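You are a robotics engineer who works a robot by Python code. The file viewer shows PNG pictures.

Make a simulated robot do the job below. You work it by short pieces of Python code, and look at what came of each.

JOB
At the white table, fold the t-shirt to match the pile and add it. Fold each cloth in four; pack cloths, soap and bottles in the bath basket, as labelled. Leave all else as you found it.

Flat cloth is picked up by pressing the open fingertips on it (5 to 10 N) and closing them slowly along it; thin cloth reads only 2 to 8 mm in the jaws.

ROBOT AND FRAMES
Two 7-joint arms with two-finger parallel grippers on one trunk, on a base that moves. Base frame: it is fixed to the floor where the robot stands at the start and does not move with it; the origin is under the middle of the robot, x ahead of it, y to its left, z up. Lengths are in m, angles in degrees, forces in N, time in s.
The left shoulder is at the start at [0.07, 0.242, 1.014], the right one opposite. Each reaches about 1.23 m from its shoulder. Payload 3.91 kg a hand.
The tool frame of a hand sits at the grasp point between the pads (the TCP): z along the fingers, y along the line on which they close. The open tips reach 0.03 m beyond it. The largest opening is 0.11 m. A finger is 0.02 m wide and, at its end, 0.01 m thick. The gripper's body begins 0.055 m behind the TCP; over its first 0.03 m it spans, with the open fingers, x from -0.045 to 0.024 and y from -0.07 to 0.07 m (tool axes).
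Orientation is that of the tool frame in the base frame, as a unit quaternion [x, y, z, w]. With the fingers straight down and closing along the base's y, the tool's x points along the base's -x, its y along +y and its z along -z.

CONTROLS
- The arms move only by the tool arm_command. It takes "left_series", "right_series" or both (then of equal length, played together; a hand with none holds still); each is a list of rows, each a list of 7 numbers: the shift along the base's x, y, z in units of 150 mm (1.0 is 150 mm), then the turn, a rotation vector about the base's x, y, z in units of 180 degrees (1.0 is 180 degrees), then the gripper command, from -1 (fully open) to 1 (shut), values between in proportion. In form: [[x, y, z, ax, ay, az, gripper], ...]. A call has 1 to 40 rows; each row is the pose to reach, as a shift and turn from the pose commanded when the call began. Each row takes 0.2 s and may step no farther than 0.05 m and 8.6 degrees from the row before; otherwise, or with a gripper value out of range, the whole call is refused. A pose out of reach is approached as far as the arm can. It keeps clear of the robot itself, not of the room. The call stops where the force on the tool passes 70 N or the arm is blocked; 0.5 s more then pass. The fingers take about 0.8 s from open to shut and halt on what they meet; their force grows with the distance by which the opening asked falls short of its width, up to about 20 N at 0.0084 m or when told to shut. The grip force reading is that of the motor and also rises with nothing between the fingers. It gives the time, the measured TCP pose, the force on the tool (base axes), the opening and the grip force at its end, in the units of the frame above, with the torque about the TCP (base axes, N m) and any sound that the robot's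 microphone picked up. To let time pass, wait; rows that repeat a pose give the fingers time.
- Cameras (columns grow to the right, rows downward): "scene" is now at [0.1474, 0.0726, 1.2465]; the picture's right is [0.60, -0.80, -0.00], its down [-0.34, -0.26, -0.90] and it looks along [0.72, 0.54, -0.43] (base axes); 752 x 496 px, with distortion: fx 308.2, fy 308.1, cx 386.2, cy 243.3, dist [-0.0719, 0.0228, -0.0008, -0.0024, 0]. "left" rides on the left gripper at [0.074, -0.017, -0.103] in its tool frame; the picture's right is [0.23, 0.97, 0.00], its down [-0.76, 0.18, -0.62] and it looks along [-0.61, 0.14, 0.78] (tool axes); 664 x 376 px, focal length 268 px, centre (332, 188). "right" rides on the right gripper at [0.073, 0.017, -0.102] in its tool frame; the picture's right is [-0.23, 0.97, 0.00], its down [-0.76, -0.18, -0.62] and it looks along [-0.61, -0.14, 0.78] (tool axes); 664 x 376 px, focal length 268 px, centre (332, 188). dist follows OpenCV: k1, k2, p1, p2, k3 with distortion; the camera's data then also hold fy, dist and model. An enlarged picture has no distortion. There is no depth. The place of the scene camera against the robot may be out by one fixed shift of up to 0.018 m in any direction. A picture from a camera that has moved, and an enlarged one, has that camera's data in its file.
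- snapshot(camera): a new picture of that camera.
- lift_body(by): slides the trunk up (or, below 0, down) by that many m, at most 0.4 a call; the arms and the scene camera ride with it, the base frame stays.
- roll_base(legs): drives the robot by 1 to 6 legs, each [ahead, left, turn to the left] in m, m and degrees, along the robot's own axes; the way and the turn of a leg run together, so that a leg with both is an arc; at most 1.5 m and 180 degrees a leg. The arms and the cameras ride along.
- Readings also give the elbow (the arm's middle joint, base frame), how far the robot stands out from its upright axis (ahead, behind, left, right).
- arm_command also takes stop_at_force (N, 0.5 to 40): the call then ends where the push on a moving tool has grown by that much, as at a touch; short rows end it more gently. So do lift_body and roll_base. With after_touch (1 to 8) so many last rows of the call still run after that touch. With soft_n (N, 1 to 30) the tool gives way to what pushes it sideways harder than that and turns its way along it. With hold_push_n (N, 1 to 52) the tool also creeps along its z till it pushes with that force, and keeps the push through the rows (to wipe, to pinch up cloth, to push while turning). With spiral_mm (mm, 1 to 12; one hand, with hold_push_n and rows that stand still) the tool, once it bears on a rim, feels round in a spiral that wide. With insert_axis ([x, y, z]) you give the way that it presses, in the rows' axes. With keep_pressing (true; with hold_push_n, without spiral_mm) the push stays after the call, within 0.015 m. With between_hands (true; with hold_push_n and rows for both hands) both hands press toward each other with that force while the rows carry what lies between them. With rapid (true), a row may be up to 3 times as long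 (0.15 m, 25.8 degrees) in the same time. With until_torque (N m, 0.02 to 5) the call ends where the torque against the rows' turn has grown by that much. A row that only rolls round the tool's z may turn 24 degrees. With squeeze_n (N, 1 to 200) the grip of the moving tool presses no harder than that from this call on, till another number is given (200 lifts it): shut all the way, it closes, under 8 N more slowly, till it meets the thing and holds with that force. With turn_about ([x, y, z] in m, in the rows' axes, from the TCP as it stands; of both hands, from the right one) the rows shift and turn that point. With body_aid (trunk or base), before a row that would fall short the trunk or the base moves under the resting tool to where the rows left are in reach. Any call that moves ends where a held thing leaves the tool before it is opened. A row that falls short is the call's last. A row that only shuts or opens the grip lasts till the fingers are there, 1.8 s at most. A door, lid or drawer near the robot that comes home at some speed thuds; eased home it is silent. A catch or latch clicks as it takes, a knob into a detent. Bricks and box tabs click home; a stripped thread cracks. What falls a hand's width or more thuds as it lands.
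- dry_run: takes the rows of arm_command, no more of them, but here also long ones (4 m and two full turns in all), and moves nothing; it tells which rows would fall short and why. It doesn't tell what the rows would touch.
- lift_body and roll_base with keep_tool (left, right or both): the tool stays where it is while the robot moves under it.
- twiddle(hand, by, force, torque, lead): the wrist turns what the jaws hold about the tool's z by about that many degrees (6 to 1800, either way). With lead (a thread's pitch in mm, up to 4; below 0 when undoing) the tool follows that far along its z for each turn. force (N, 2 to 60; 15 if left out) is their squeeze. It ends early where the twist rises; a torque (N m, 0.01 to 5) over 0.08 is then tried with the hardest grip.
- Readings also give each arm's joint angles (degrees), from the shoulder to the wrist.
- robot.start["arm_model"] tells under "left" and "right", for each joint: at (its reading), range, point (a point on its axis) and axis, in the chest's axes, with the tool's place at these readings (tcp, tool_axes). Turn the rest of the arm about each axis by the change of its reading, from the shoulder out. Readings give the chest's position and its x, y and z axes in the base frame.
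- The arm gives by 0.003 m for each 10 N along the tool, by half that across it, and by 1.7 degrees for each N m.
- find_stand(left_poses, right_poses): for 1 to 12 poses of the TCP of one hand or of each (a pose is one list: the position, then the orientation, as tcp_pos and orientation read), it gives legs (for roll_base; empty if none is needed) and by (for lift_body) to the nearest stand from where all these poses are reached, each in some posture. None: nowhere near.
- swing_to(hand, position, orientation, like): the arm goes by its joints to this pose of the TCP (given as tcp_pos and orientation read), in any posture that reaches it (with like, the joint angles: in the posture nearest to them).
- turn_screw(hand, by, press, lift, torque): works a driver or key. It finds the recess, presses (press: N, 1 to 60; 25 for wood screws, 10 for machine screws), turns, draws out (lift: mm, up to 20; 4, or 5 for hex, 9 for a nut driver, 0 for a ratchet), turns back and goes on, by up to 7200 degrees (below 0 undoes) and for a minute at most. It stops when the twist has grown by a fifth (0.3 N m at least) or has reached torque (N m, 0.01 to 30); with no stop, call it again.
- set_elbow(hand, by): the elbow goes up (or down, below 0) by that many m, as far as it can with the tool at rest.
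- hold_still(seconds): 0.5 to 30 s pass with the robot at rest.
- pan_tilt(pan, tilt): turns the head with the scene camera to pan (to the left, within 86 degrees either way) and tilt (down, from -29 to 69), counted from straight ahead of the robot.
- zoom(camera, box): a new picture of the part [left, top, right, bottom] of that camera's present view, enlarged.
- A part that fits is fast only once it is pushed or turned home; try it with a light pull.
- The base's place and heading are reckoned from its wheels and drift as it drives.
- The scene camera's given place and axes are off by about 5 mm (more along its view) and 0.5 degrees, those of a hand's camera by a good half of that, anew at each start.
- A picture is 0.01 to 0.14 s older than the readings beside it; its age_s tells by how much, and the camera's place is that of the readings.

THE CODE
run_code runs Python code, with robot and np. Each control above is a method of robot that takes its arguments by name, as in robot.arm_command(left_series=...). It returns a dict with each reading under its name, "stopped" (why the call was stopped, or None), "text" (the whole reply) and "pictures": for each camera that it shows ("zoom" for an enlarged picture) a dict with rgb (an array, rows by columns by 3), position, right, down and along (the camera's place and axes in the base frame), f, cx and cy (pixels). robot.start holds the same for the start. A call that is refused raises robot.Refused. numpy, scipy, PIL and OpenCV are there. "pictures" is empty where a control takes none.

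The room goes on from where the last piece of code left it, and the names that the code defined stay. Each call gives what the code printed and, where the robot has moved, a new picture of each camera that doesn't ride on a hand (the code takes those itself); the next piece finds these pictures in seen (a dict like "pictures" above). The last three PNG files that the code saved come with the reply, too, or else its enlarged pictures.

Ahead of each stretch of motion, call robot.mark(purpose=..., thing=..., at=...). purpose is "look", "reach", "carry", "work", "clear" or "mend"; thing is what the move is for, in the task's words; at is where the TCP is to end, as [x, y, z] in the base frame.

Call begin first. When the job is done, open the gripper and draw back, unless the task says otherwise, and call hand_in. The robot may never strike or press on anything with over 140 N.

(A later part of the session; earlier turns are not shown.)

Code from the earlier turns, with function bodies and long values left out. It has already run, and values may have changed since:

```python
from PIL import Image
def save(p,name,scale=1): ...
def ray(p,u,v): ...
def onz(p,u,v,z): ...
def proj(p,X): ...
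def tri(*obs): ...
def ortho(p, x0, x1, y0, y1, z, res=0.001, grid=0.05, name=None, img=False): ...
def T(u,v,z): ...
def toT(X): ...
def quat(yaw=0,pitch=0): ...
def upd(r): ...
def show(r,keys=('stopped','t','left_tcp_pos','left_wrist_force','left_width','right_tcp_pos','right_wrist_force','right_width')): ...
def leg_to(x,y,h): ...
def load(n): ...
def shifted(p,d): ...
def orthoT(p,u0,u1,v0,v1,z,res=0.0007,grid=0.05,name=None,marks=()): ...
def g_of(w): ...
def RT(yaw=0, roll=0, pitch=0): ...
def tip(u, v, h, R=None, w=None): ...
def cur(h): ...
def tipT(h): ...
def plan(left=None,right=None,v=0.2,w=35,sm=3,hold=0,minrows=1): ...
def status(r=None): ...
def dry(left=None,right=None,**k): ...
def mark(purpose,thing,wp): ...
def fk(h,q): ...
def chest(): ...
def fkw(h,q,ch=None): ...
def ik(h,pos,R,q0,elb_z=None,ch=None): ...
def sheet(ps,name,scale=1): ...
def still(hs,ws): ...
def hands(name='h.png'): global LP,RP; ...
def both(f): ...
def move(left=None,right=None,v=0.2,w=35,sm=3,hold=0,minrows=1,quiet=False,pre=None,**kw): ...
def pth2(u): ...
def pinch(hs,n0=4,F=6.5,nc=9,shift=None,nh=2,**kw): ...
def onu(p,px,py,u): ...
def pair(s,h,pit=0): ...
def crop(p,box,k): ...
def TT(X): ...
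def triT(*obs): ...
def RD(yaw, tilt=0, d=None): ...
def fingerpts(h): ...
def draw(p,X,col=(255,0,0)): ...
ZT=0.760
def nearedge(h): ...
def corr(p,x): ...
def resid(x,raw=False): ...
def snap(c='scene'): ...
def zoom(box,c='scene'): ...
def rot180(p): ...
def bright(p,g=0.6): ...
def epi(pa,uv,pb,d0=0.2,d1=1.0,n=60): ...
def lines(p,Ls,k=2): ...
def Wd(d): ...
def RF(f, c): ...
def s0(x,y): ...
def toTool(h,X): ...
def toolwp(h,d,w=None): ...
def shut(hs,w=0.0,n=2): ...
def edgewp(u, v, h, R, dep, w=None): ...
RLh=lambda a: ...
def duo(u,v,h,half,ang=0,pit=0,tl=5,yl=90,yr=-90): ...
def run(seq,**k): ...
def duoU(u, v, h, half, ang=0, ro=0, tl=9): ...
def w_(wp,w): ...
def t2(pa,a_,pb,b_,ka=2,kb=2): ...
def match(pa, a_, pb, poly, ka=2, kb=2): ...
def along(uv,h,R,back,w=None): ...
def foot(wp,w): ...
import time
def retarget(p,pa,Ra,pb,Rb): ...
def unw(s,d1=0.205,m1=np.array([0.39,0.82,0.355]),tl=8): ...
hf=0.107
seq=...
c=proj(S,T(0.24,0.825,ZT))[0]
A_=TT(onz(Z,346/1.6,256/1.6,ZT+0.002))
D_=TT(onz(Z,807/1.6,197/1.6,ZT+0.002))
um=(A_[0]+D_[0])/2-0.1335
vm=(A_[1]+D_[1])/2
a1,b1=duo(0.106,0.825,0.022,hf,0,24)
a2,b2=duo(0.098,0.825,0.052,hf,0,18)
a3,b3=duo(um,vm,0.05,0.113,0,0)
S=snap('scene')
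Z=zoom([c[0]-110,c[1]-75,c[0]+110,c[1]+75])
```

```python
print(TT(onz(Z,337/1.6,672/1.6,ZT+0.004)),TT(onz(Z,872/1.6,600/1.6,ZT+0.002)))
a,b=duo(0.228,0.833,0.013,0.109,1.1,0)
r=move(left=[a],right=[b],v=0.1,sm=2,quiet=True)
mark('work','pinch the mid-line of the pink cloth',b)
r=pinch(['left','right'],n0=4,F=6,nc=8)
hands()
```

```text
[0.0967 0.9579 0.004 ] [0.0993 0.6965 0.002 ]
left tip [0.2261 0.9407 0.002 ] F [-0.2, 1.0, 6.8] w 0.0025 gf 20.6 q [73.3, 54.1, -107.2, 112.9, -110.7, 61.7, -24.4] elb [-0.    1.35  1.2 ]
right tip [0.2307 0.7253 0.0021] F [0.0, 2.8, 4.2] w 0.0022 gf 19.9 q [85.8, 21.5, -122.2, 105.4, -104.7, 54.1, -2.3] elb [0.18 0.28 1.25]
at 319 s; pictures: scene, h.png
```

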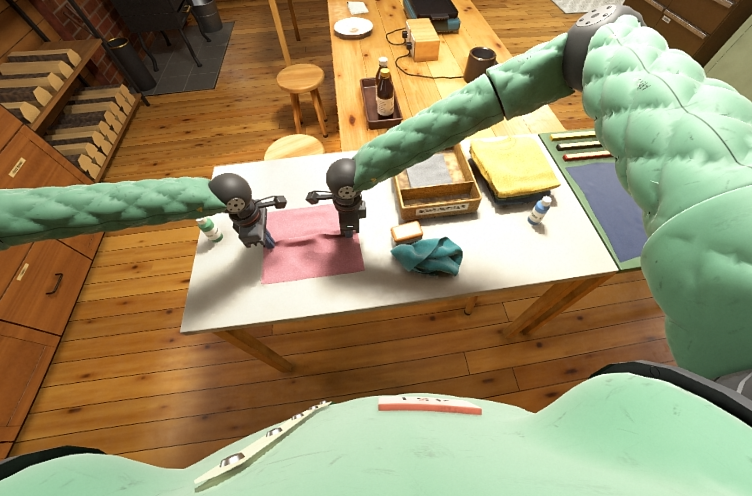

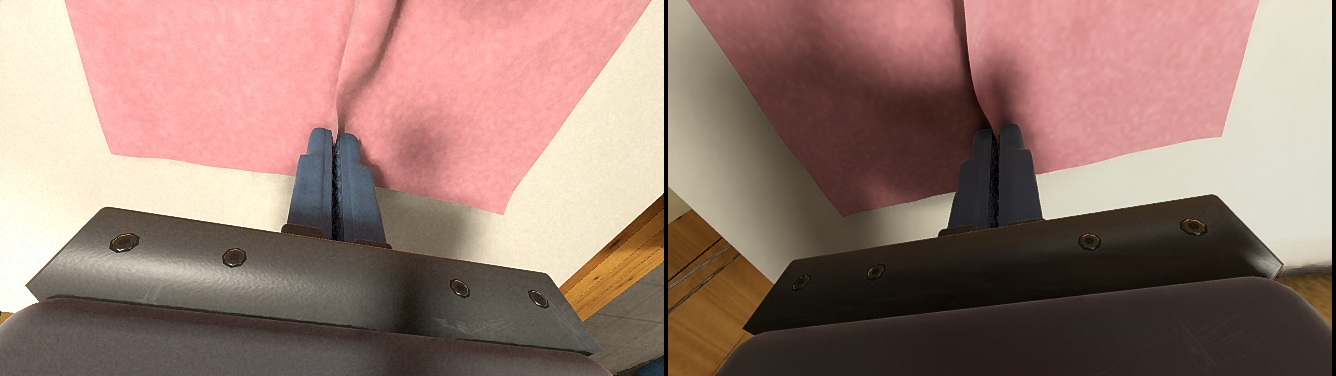

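```python
print([TT(onz(LP,*p,ZT+0.002)) for p in [(111,153),(503,214)]],[TT(onz(RP,p[0]-668,p[1],ZT+0.002)) for p in [(1222,136),(843,216)]])
hf=0.109
seq=[duo(0.226,0.833,0.03,hf,1.0,0),duo(0.20,0.832,0.11,hf,0.5,0),duo(0.155,0.83,0.145,hf,0,0)]
mark('work','fold the pink cloth in half',seq[-1][1])
r=run(seq,v=0.12,w=25)
time.sleep(0.6)
S=snap('scene');Z=zoom([c[0]-110,c[1]-75,c[0]+110,c[1]+75]); save(bright(Z,0.8),'a.png',1.6); hands()
```

```text
[array([0.3454, 0.9727, 0.002 ]), array([0.1028, 0.9609, 0.002 ])] [array([0.3491, 0.7077, 0.002 ]), array([0.1144, 0.6959, 0.002 ])]
left tip [0.1548 0.9395 0.1428] F [-0.2, 0.0, -0.4] w 0.0025 gf 20.1 q [80.5, 62.2, -103.3, 129.7, -106.7, 71.5, -19.8] elb [-0.05  1.4   1.26]
right tip [0.1552 0.7212 0.1432] F [-0.3, 1.7, 0.4] w 0.0022 gf 19.9 q [95.0, 25.9, -118.0, 122.3, -102.1, 60.7, 8.3] elb [0.17 0.25 1.34]
at 323 s; pictures: scene, a.png, h.png
```

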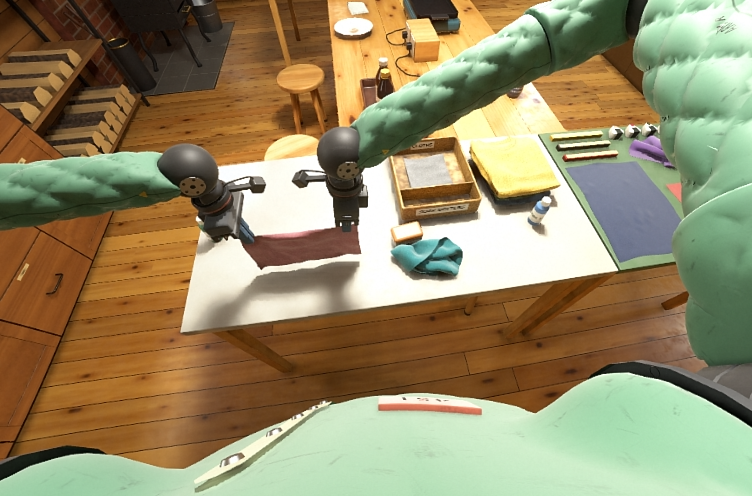

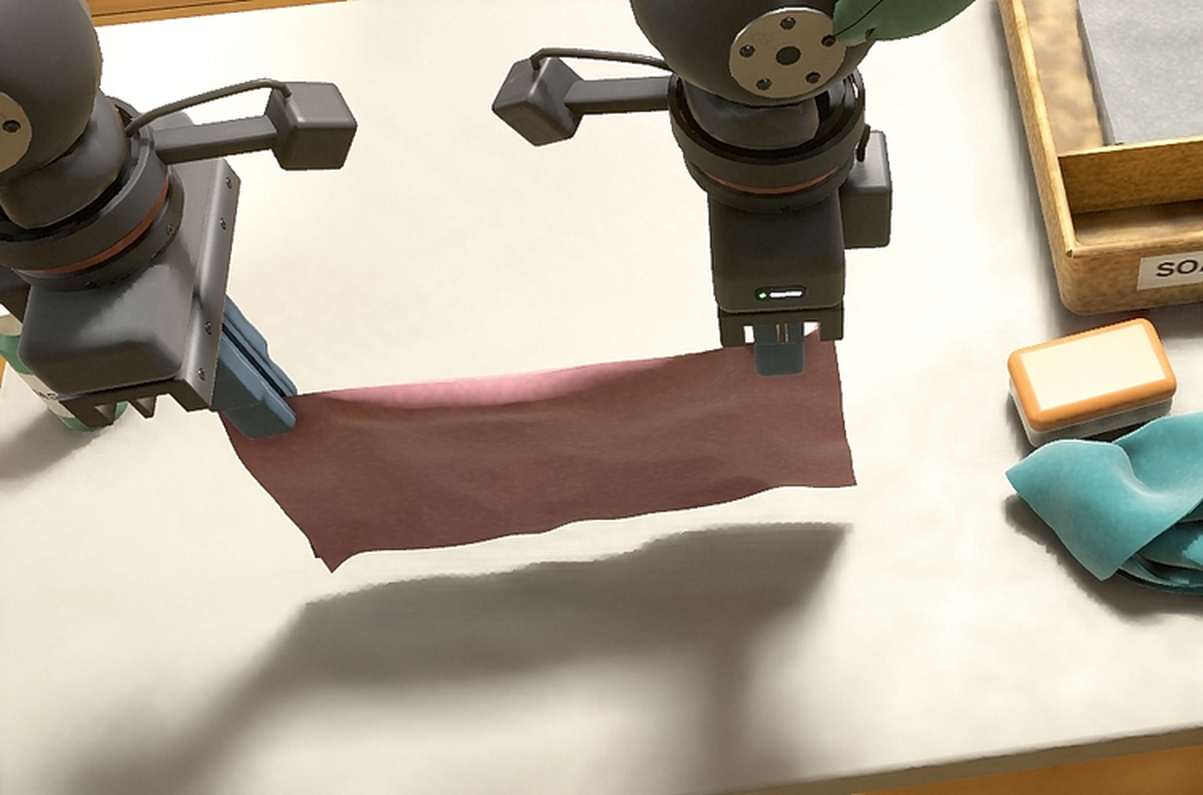

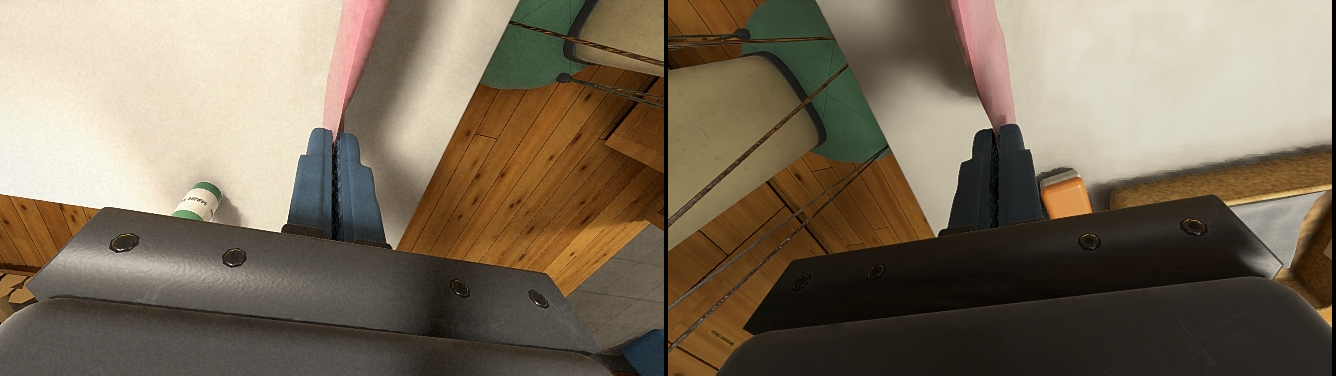

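```python
seq=[duo(0.162,0.83,0.116,hf,0,0),duo(0.19,0.83,0.097,hf,0,-4),duo(0.272,0.83,0.02,hf,0,-18),duo(0.293,0.83,0.007,hf,0,-24)]
mark('work','fold the pink cloth in half',seq[-1][1])
r=run(seq,v=0.1,w=25)
S=snap('scene');Z=zoom([c[0]-110,c[1]-75,c[0]+110,c[1]+75]); save(bright(Z,0.8),'a.png',1.6); hands()
```

```text
left tip [0.2928 0.9386 0.0076] F [-0.1, 0.1, -0.3] w 0.0025 gf 19.8 q [74.6, 44.1, -104.4, 91.7, -81.1, 77.7, -43.7] elb [0.07 1.29 1.19]
right tip [0.2925 0.7205 0.007 ] F [0.6, 2.5, 2.3] w 0.0022 gf 19.5 q [81.2, 19.6, -114.6, 85.2, -71.5, 67.7, -31.3] elb [0.18 0.3  1.21]
at 327 s; pictures: scene, a.png, h.png
```

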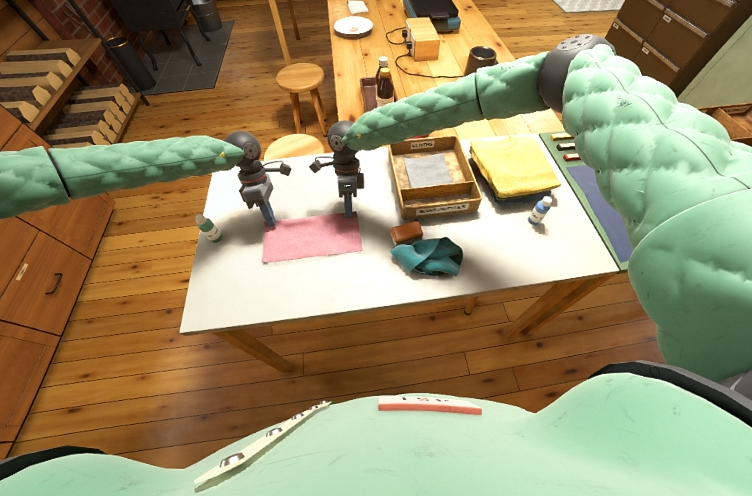

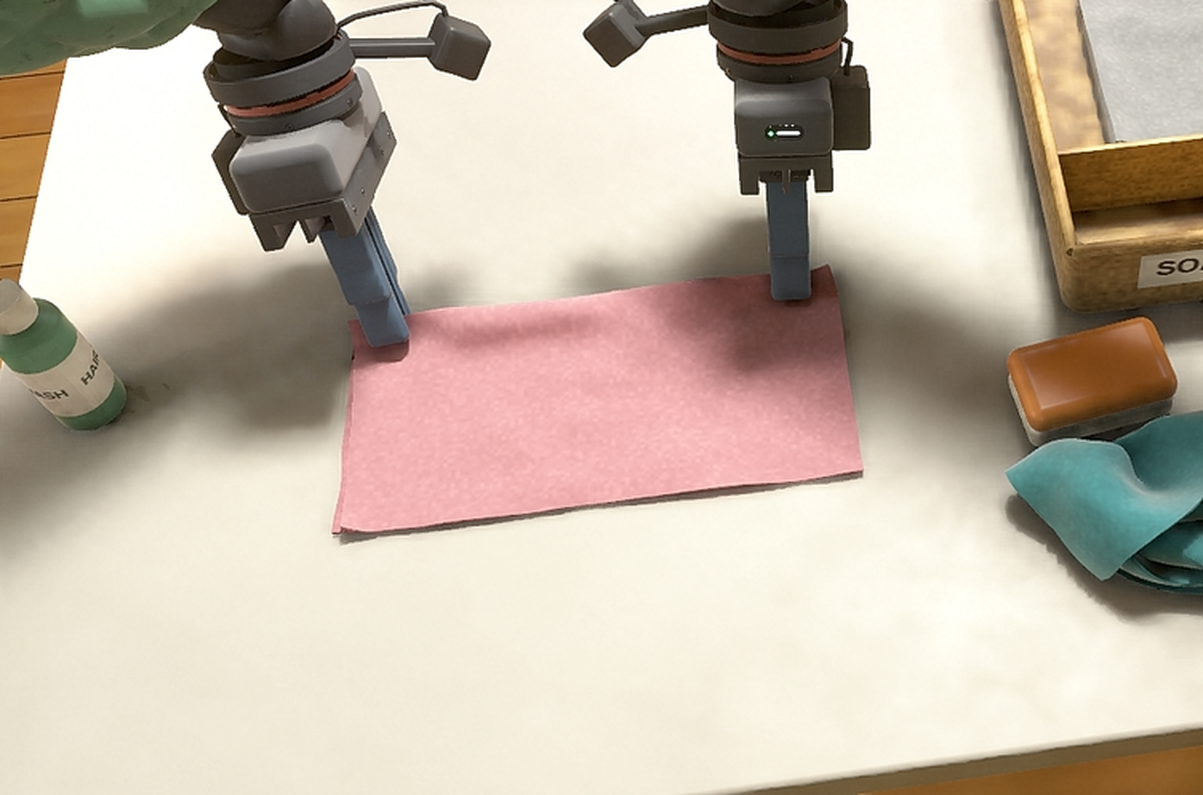

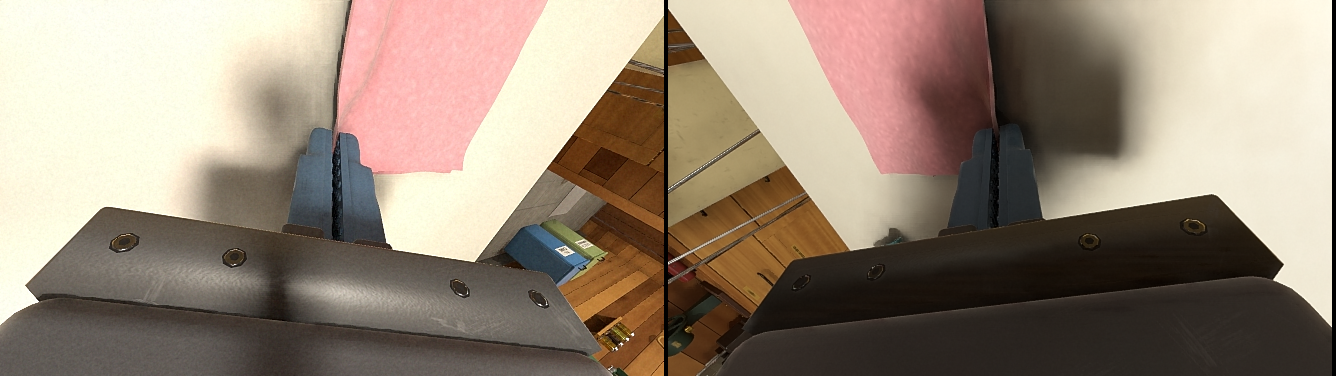

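```python
def swingpair(s,u,v,h,half,tl,w=None):
    br=np.radians(90+90*s); b=np.array([np.cos(br),np.sin(br)]); cc=np.array([u,v])
    l=cc+half*b; r_=cc-half*b
    return tip(l[0],l[1],h,RD(90-90*s,tl,-b),w),tip(r_[0],r_[1],h,RD(-90-90*s,tl,b),w)
seq=[duo(0.304,0.83,0.02,hf,0,-24),duo(0.31,0.83,0.05,hf,0,-18),swingpair(0.3,0.28,0.83,0.07,0.108,7,0.03),swingpair(0.6,0.255,0.83,0.07,0.098,9,0.04),swingpair(0.85,0.242,0.83,0.06,0.075,9,0.05),swingpair(1.0,0.238,0.829,0.04,0.050,9,0.05)]
dry(left=[a for a,b in seq],right=[b for a,b in seq],v=0.15,w=38)
mark('reach','second mid-line of the pink cloth',seq[-1][1])
r=run(seq,v=[0.07,0.1,0.15,0.15,0.15,0.12],w=38,pre=0.016)
S=snap('scene');Z=zoom([c[0]-110,c[1]-75,c[0]+110,c[1]+75]); save(bright(Z,0.8),'a.png',1.6); hands()
sheet([orthoT(LP,0.12,0.36,0.66,1.0,ZT+0.004,0.0005),orthoT(RP,0.12,0.36,0.66,1.0,ZT+0.004,0.0005)],'b.png')
```

```text
17 rows: every row is in reach
left tip [0.1879 0.8292 0.0396] F [-0.2, -0.1, -0.4] w 0.05 gf 0.1 q [81.9, 42.3, -117.0, 122.5, -124.5, 66.9, -89.1] elb [0.08 1.28 1.23]
right tip [0.2883 0.8291 0.0396] F [-0.7, 1.8, 2.0] w 0.05 gf 0.1 q [89.2, 7.7, -121.1, 88.4, -80.5, 60.3, 76.1] elb [0.21 0.41 1.28]
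at 332 s; pictures: scene, a.png, h.png, b.png
```

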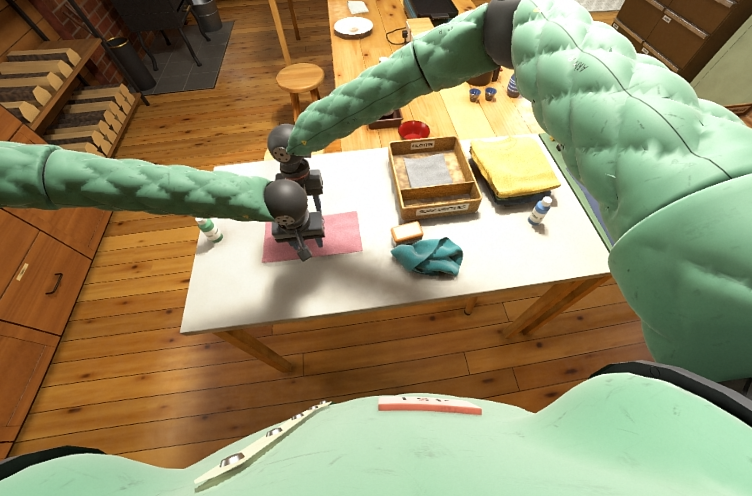

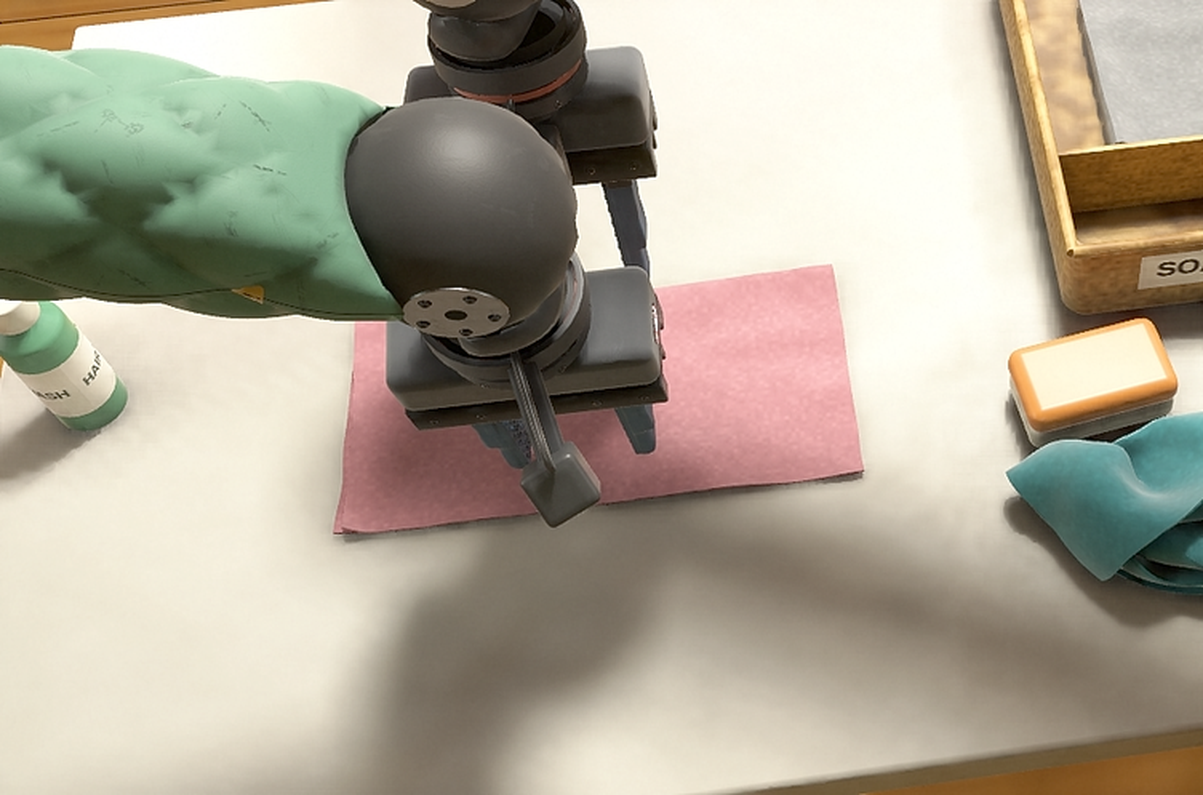

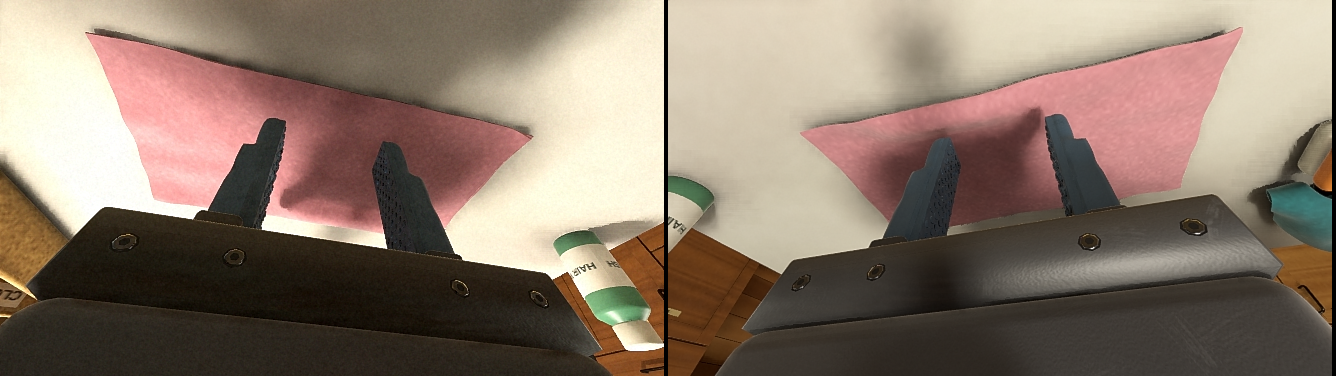

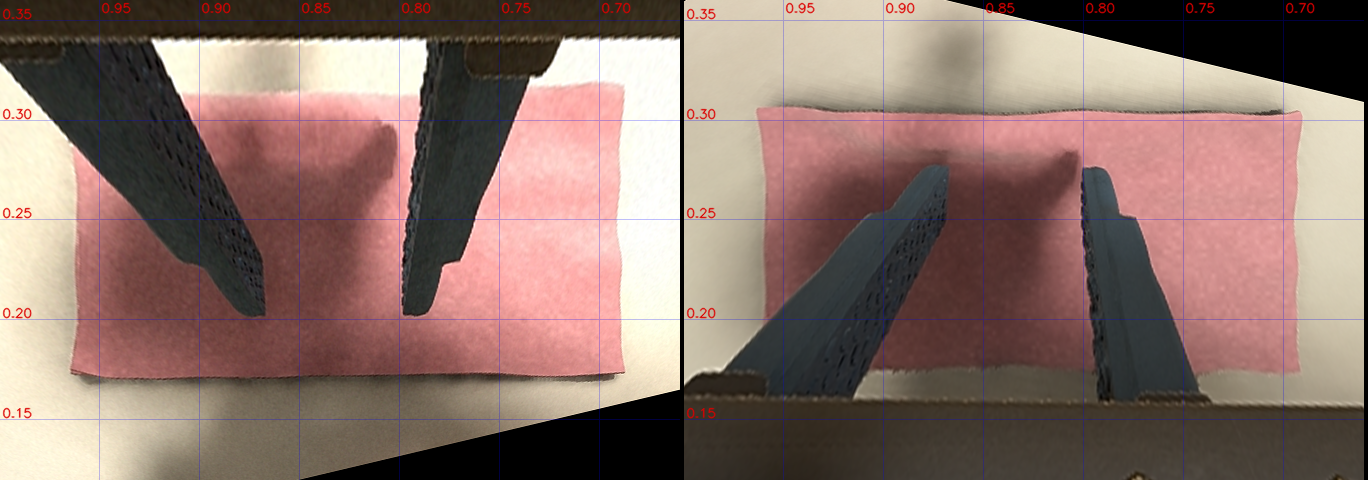

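```python
a,b=duoU(0.239,0.827,0.014,0.047)
r=move(left=[a],right=[b],v=0.1,sm=2,quiet=True)
mark('work','pinch the second mid-line of the pink cloth',b)
r=pinch(['left','right'],n0=5,F=8,nc=10)
hands()
sheet([orthoT(LP,0.12,0.36,0.66,1.0,ZT+0.004,0.0005),orthoT(RP,0.12,0.36,0.66,1.0,ZT+0.004,0.0005)],'b.png')
```

```text
left tip [0.1941 0.8267 0.0037] F [-0.7, 1.4, 8.8] w 0.0104 gf 19.0 q [79.0, 41.0, -117.3, 119.1, -126.5, 64.9, -89.3] elb [0.09 1.27 1.21]
right tip [0.2839 0.8275 0.0032] F [-0.8, 3.0, 8.0] w 0.0029 gf 20.2 q [86.5, 7.0, -122.1, 86.3, -81.9, 59.0, 75.1] elb [0.2  0.42 1.26]
at 337 s; pictures: scene, h.png, b.png
```

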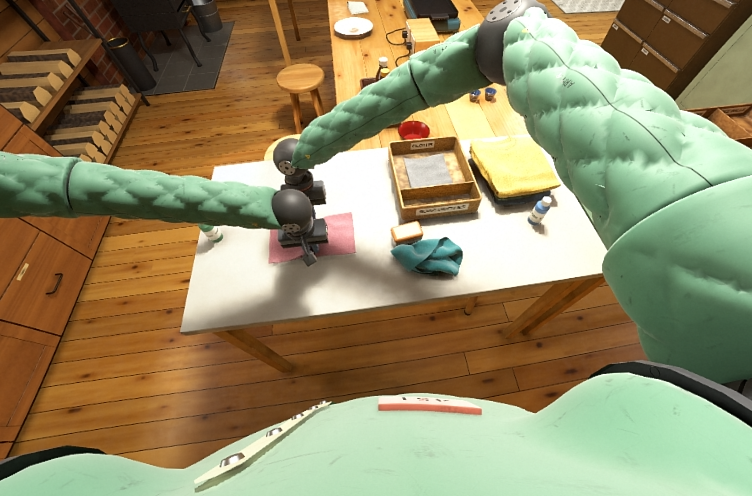

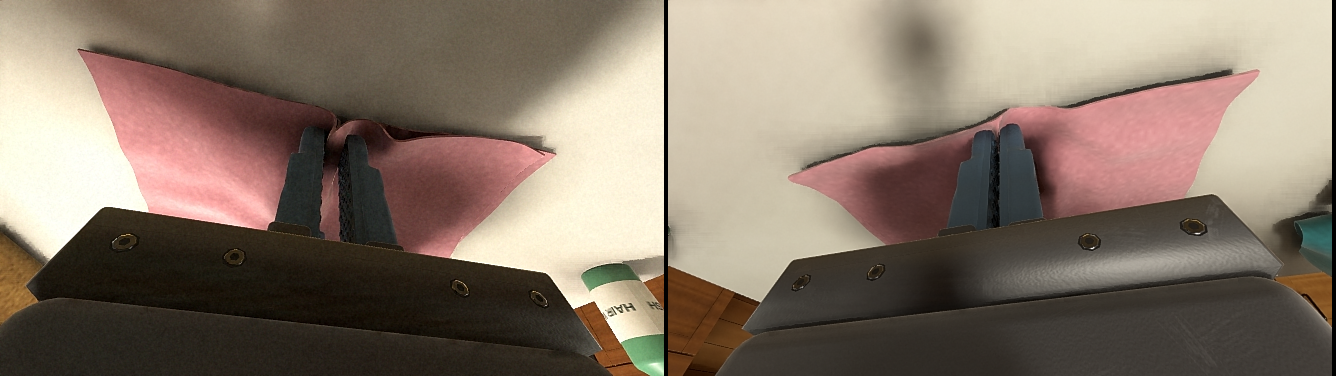

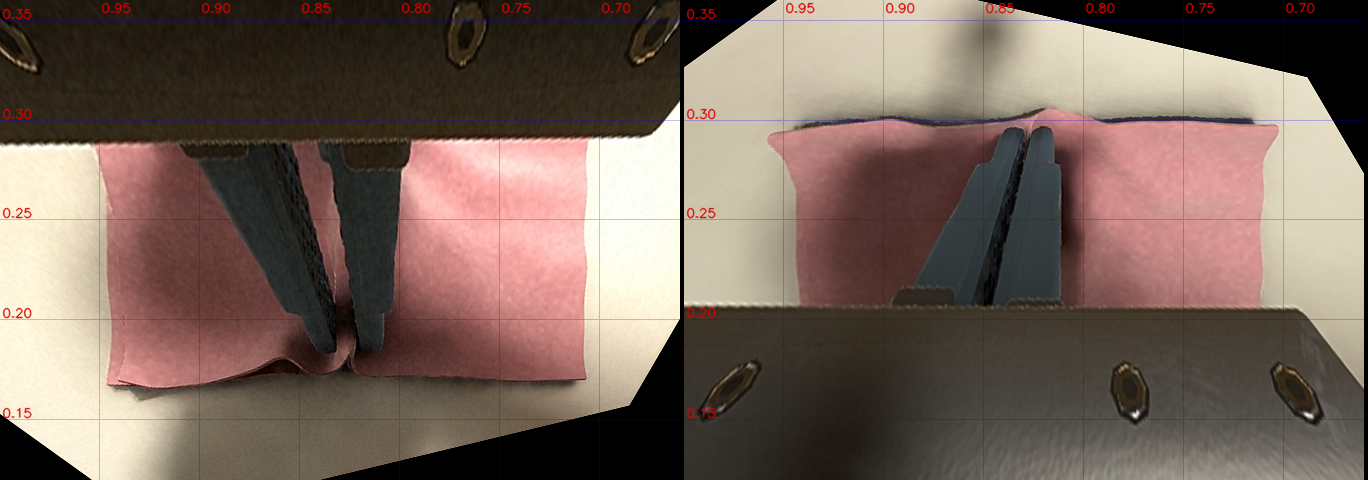

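```python
ZL=zoom([270,85,430,185],'left');ZR=zoom([250,80,410,180],'right');sheet([bright(ZL,0.6),bright(ZR,0.7)],'b.png'); status()
```

```text
left tip [0.1941 0.8267 0.0037] F [-0.7, 1.4, 8.8] w 0.0104 gf 19.0 q [79.0, 41.0, -117.3, 119.1, -126.5, 64.9, -89.3] elb [0.09 1.27 1.21]
right tip [0.2839 0.8275 0.0032] F [-0.8, 3.0, 8.0] w 0.0029 gf 20.2 q [86.5, 7.0, -122.1, 86.3, -81.9, 59.0, 75.1] elb [0.2  0.42 1.26]
at 337 s; pictures: b.png
```

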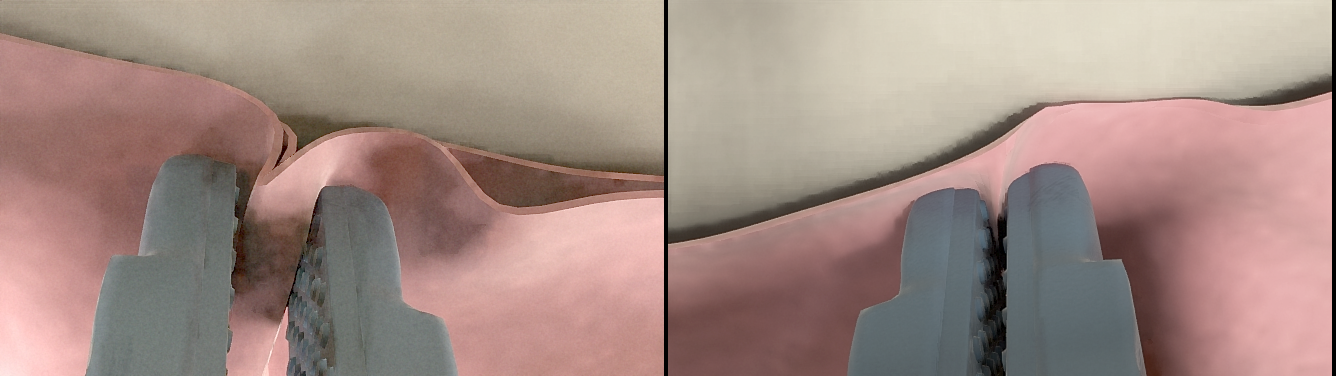

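```python
hq=0.046
seq=[duoU(0.239,0.827,0.025,hq),duoU(0.25,0.79,0.11,hq),duoU(0.275,0.75,0.165,hq)]
mark('carry','pink cloth, folded in four, to the basket',duoU(0.428,0.514,0.025,hq)[1])
r=run(seq,v=[0.06,0.12,0.12],w=25)
time.sleep(0.5)
S=snap('scene');c2=proj(S,T(0.275,0.75,ZT+0.1))[0];Z=zoom([c2[0]-80,c2[1]-55,c2[0]+80,c2[1]+55]); save(bright(Z,0.8),'a.png',1.3)
ZL=zoom([240,20,440,185],'left');ZR=zoom([230,20,430,185],'right');sheet([bright(ZL,0.7),bright(ZR,0.7)],'b.png')
```

```text
left tip [0.23   0.7509 0.1625] F [1.6, 0.2, -0.2] w 0.0101 gf 18.1 q [89.5, 35.8, -109.3, 121.7, -111.0, 73.4, -89.3] elb [0.13 1.23 1.3 ]
right tip [0.321  0.7503 0.1632] F [-1.8, 1.6, 1.6] w 0.0022 gf 20.0 q [97.7, 17.3, -117.8, 95.3, -75.2, 66.2, 71.0] elb [0.19 0.32 1.36]
at 341 s; pictures: scene, a.png, b.png
```

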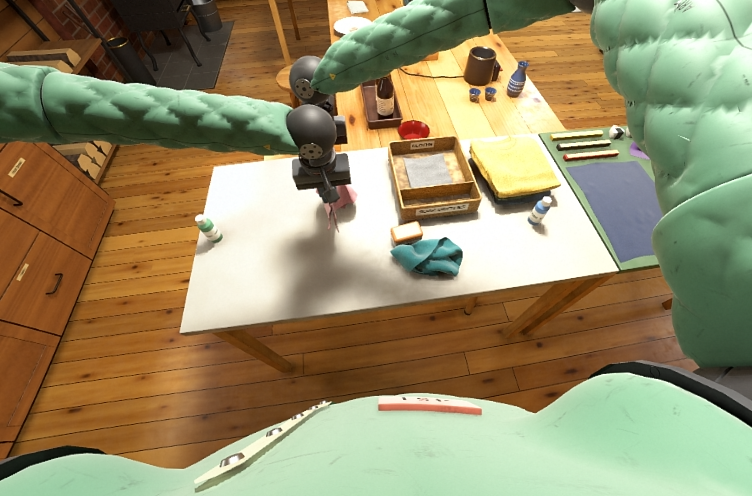

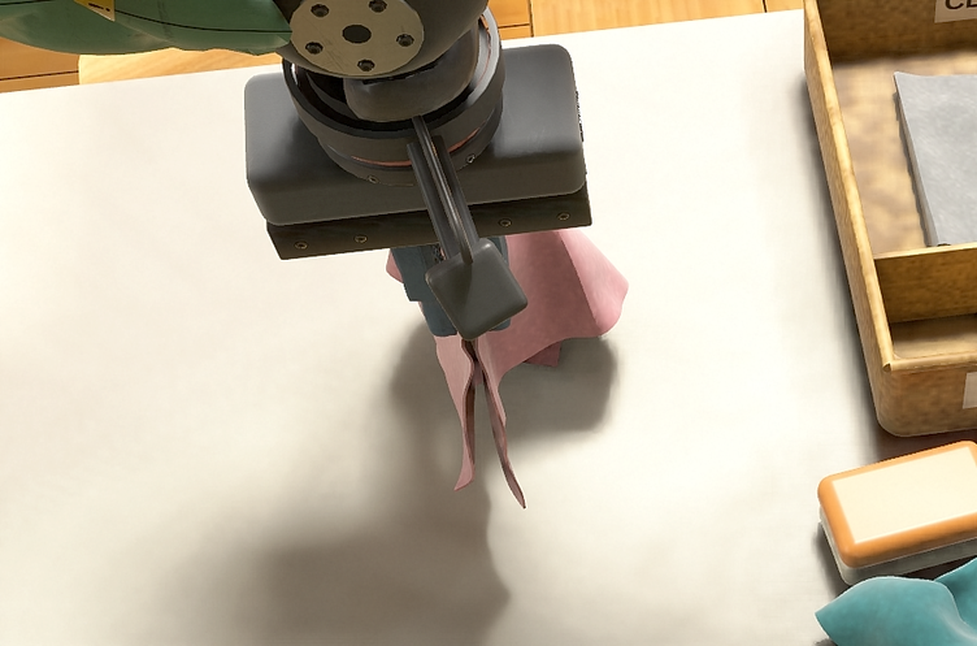

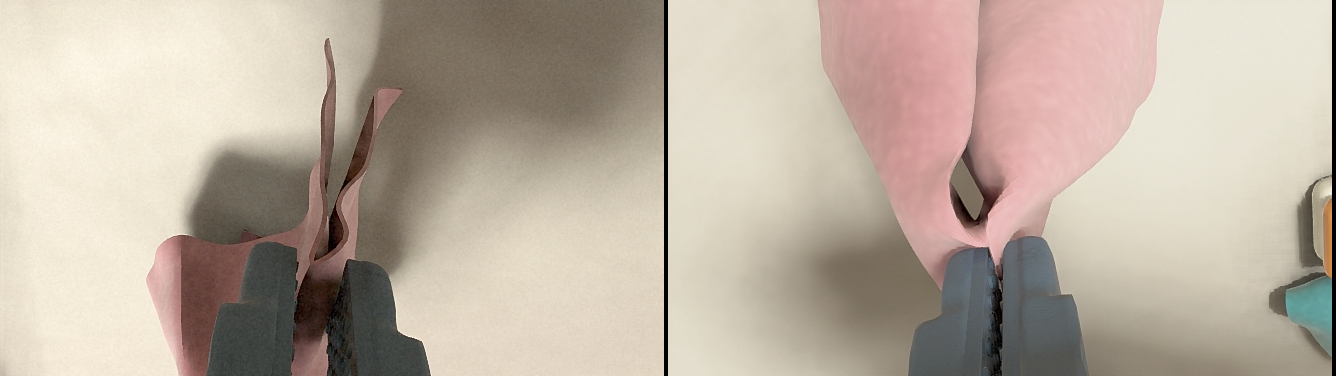

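```python
hands(); ZL=zoom([200,0,460,210],'left');ZR=zoom([200,0,460,210],'right');sheet([bright(ZL,0.6),bright(ZR,0.7)],'b.png')
Z=zoom([305,165,385,240]);save(bright(Z,0.7),'a.png',1.5)
```

```text
at 341 s; pictures: h.png, b.png, a.png
```

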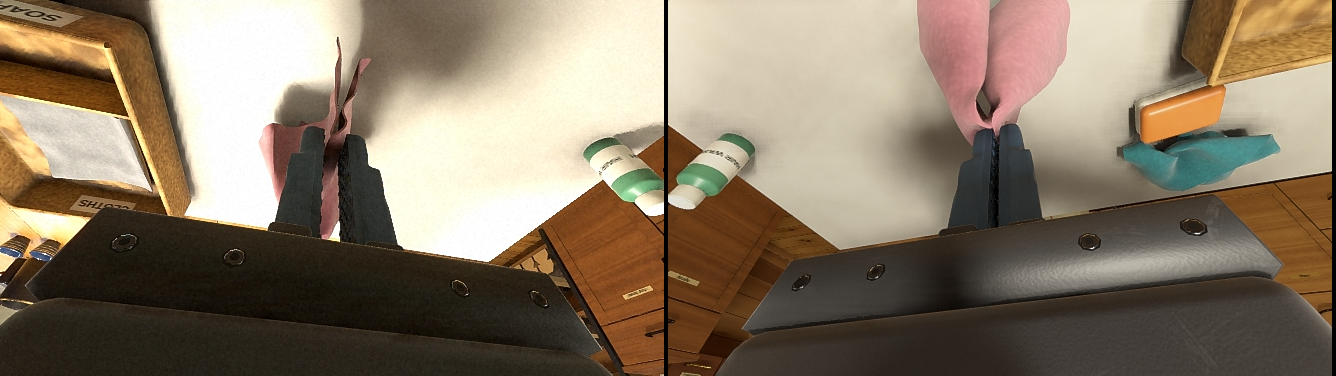

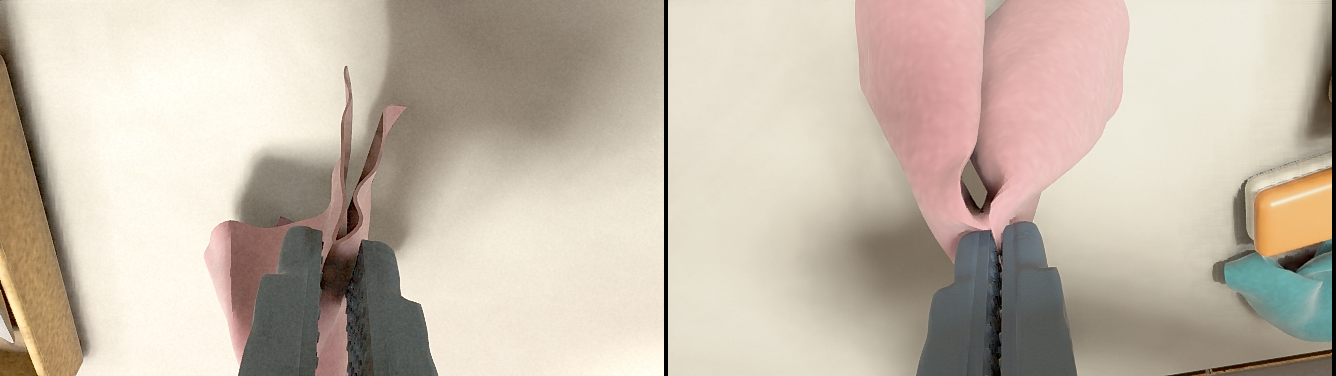

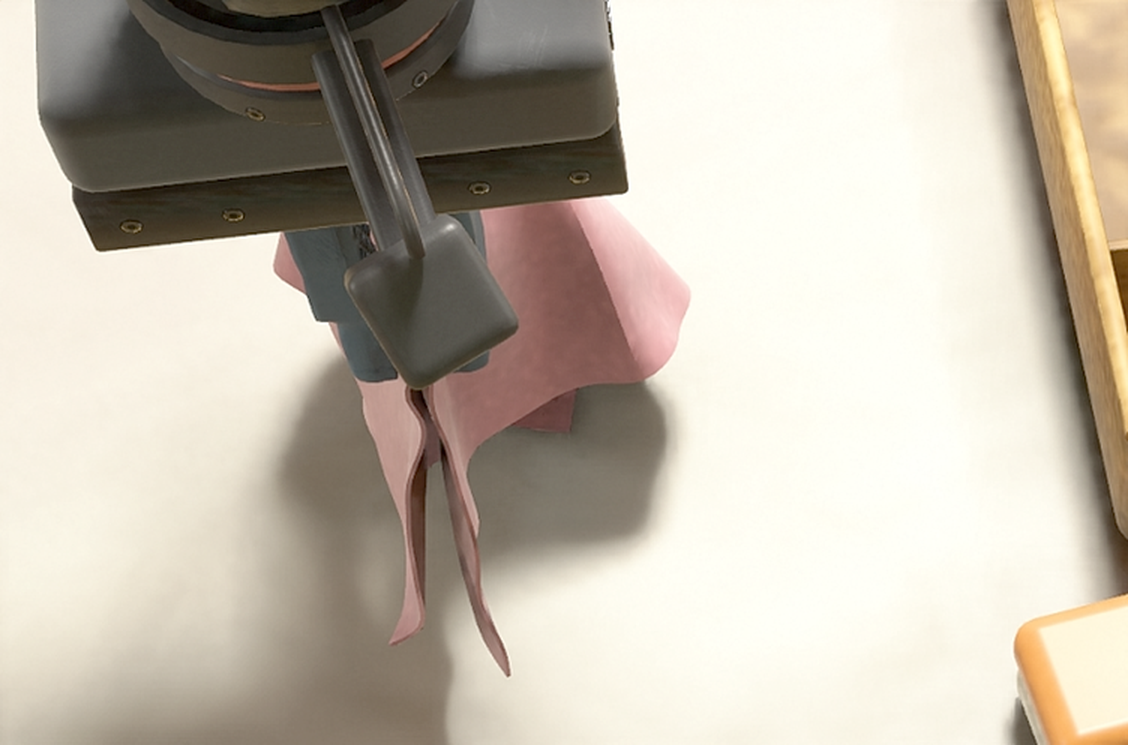

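```python
print('near -V corner',t2(ZL,(346,67),Z,(508,675),1,1.5))
print('near +V corner',t2(ZL,(406,107),Z,(390,643),1,1.5))
for a in [(222,222),(205,255),(282,219)]:
    print(a,match(ZL,a,Z,[(520,428),(570,432),(575,390),(640,380),(670,355),(690,295),(610,205)],1,1.5))
for a in [(1065-668,5),(1069-668,40),(1055-668,75)]:
    print('R',a,match(RP,a,Z,[(575,390),(640,380),(670,355),(690,295),(610,205)],1,1.5))
Ls=[epi(Z,(a[0]/1.5,a[1]/1.5),RP,0.7,1.0) for a in [(690,295),(650,378),(570,432),(275,270)]]
Image.fromarray(lines(bright(RP,0.8),Ls)).save('a.png')
```

```text
near -V corner (array([0.2114, 0.747 , 0.0472]), [0.0012, 0.0012])
near +V corner (array([0.2175, 0.7763, 0.0591]), [0.001, 0.001])
(222, 222) (array([0.291 , 0.6999, 0.0708]), np.float64(0.0), array([655., 367.]))
(205, 255) (array([0.3289, 0.6886, 0.0545]), np.float64(0.0), array([689., 297.]))
(282, 219) (array([0.3257, 0.7289, 0.0061]), np.float64(0.0), array([571., 427.]))
R (397, 5) (array([0.3436, 0.6888, 0.0376]), np.float64(0.0001), array([689., 297.]))
R (401, 40) (array([0.3277, 0.6918, 0.064 ]), np.float64(0.0), array([676., 279.]))
R (387, 75) (array([0.2996, 0.7034, 0.0572]), np.float64(0.0001), array([645., 376.]))
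at 341 s; pictures: a.png
```

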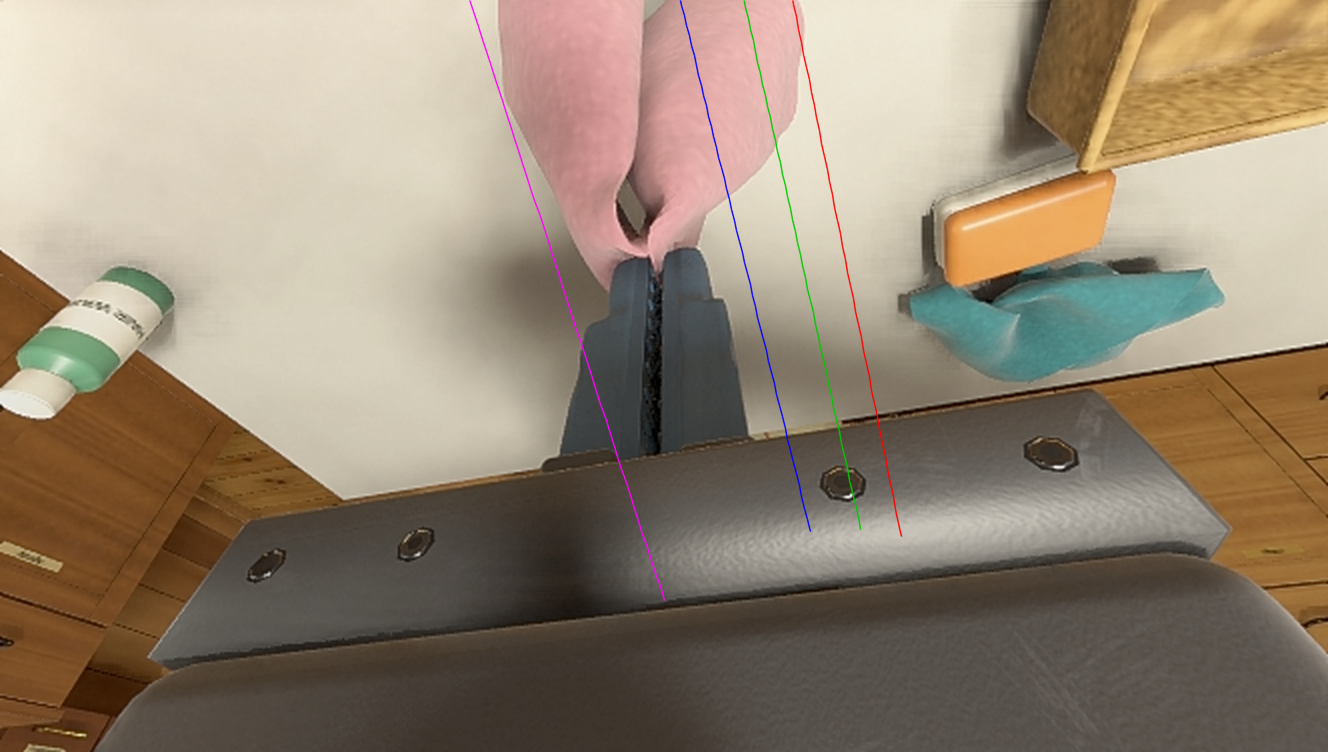

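```python
seq=[duoU(0.33,0.66,0.205,hq),duoU(0.425,0.48,0.205,hq),duoU(0.425,0.425,0.19,hq),duoU(0.425,0.42,0.148,hq)]
dry(left=[a for a,b in seq],right=[b for a,b in seq],v=0.14)
r=run(seq,v=[0.14,0.14,0.1,0.08],w=25)
time.sleep(0.4)
S=snap('scene');c2=proj(S,T(0.425,0.44,ZT+0.06))[0];Z=zoom([c2[0]-70,c2[1]-50,c2[0]+70,c2[1]+50]); save(bright(Z,0.8),'a.png',1.3);hands()
```

```text
17 rows: every row is in reach
left tip [0.3788 0.4169 0.1476] F [2.2, 0.2, -0.1] w 0.0101 gf 17.9 q [85.1, -1.1, -103.3, 77.3, -101.8, 74.2, -98.0] elb [0.21 0.89 1.26]
right tip [0.4699 0.4174 0.1471] F [-2.5, 1.7, 1.8] w 0.0022 gf 19.4 q [96.2, 36.4, -120.1, 80.2, -74.4, 71.7, 38.3] elb [0.12 0.16 1.34]
at 346 s; pictures: scene, a.png, h.png
```

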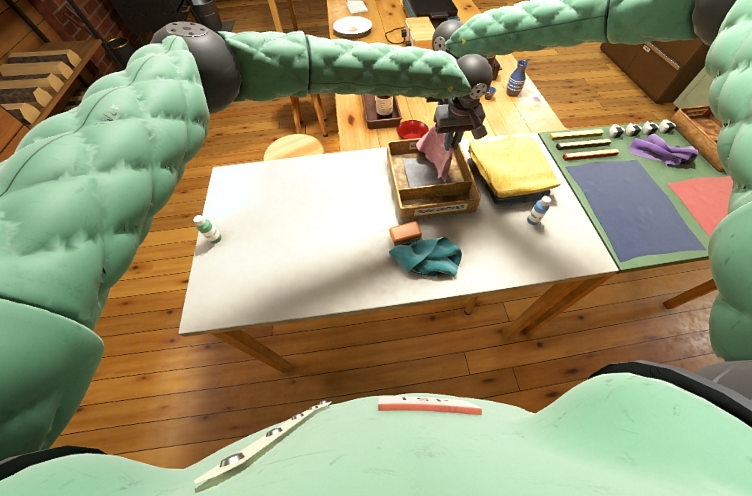

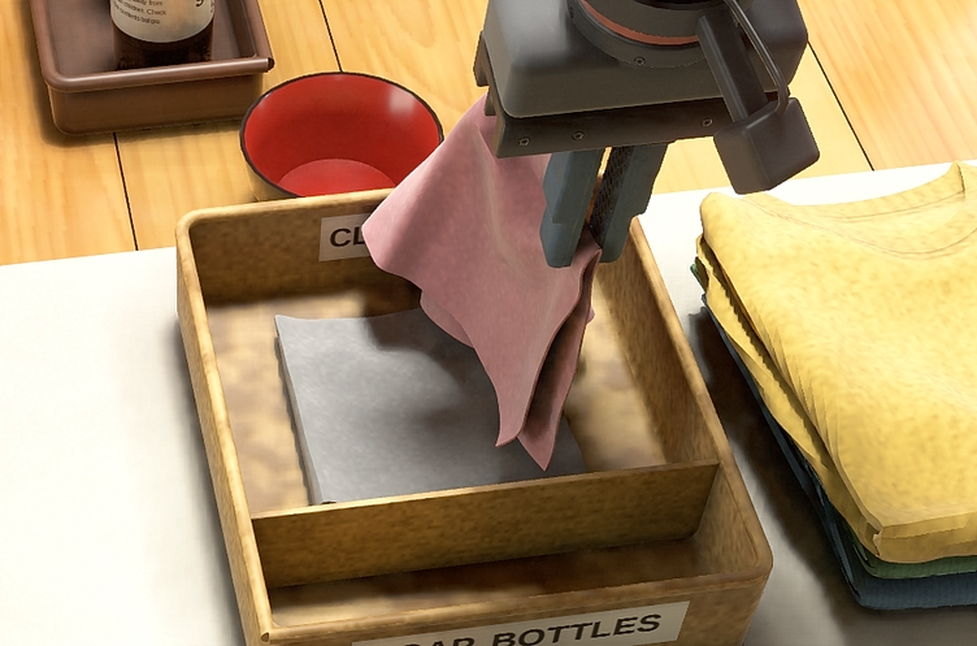

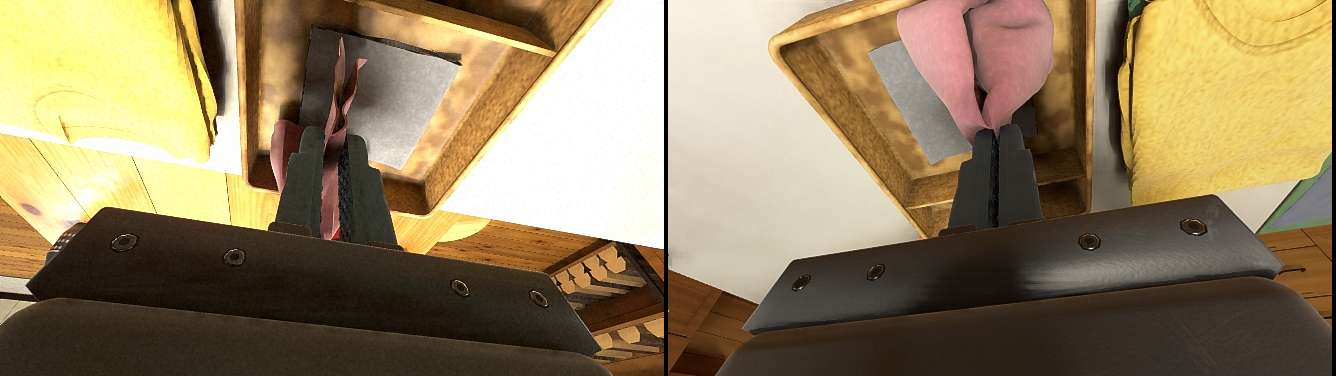

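```python
seq=[duoU(0.425,0.43,0.185,hq),duoU(0.425,0.52,0.195,hq),duoU(0.425,0.64,0.19,hq),duoU(0.425,0.665,0.155,hq),duoU(0.425,0.645,0.13,hq),
     duoU(0.425,0.57,0.125,hq,0,3),duoU(0.425,0.53,0.11,hq,0,7),duoU(0.425,0.495,0.085,hq,0,11)]
dry(left=[a for a,b in seq],right=[b for a,b in seq],v=0.14)
mark('carry','pink cloth, folded in four, into the basket',duoU(0.425,0.415,0.025,hq,0,15)[1])
r=run(seq,v=[0.12,0.16,0.16,0.12,0.1,0.09,0.08,0.08],w=25)
S=snap('scene');c2=proj(S,T(0.425,0.52,ZT+0.06))[0];Z=zoom([c2[0]-70,c2[1]-50,c2[0]+70,c2[1]+50]); save(bright(Z,0.8),'a.png',1.3);hands()
```

```text
20 rows: every row is in reach
left tip [0.3797 0.4961 0.0846] F [3.2, 0.9, -0.5] w 0.0101 gf 18.1 q [83.7, 0.8, -109.2, 78.0, -104.6, 79.0, -99.0] elb [0.21 0.91 1.24]
right tip [0.4713 0.4959 0.0857] F [-3.5, 2.2, 2.3] w 0.0022 gf 20.4 q [88.4, 33.5, -115.0, 77.0, -70.6, 64.3, 34.8] elb [0.13 0.18 1.28]
at 351 s; pictures: scene, a.png, h.png
```

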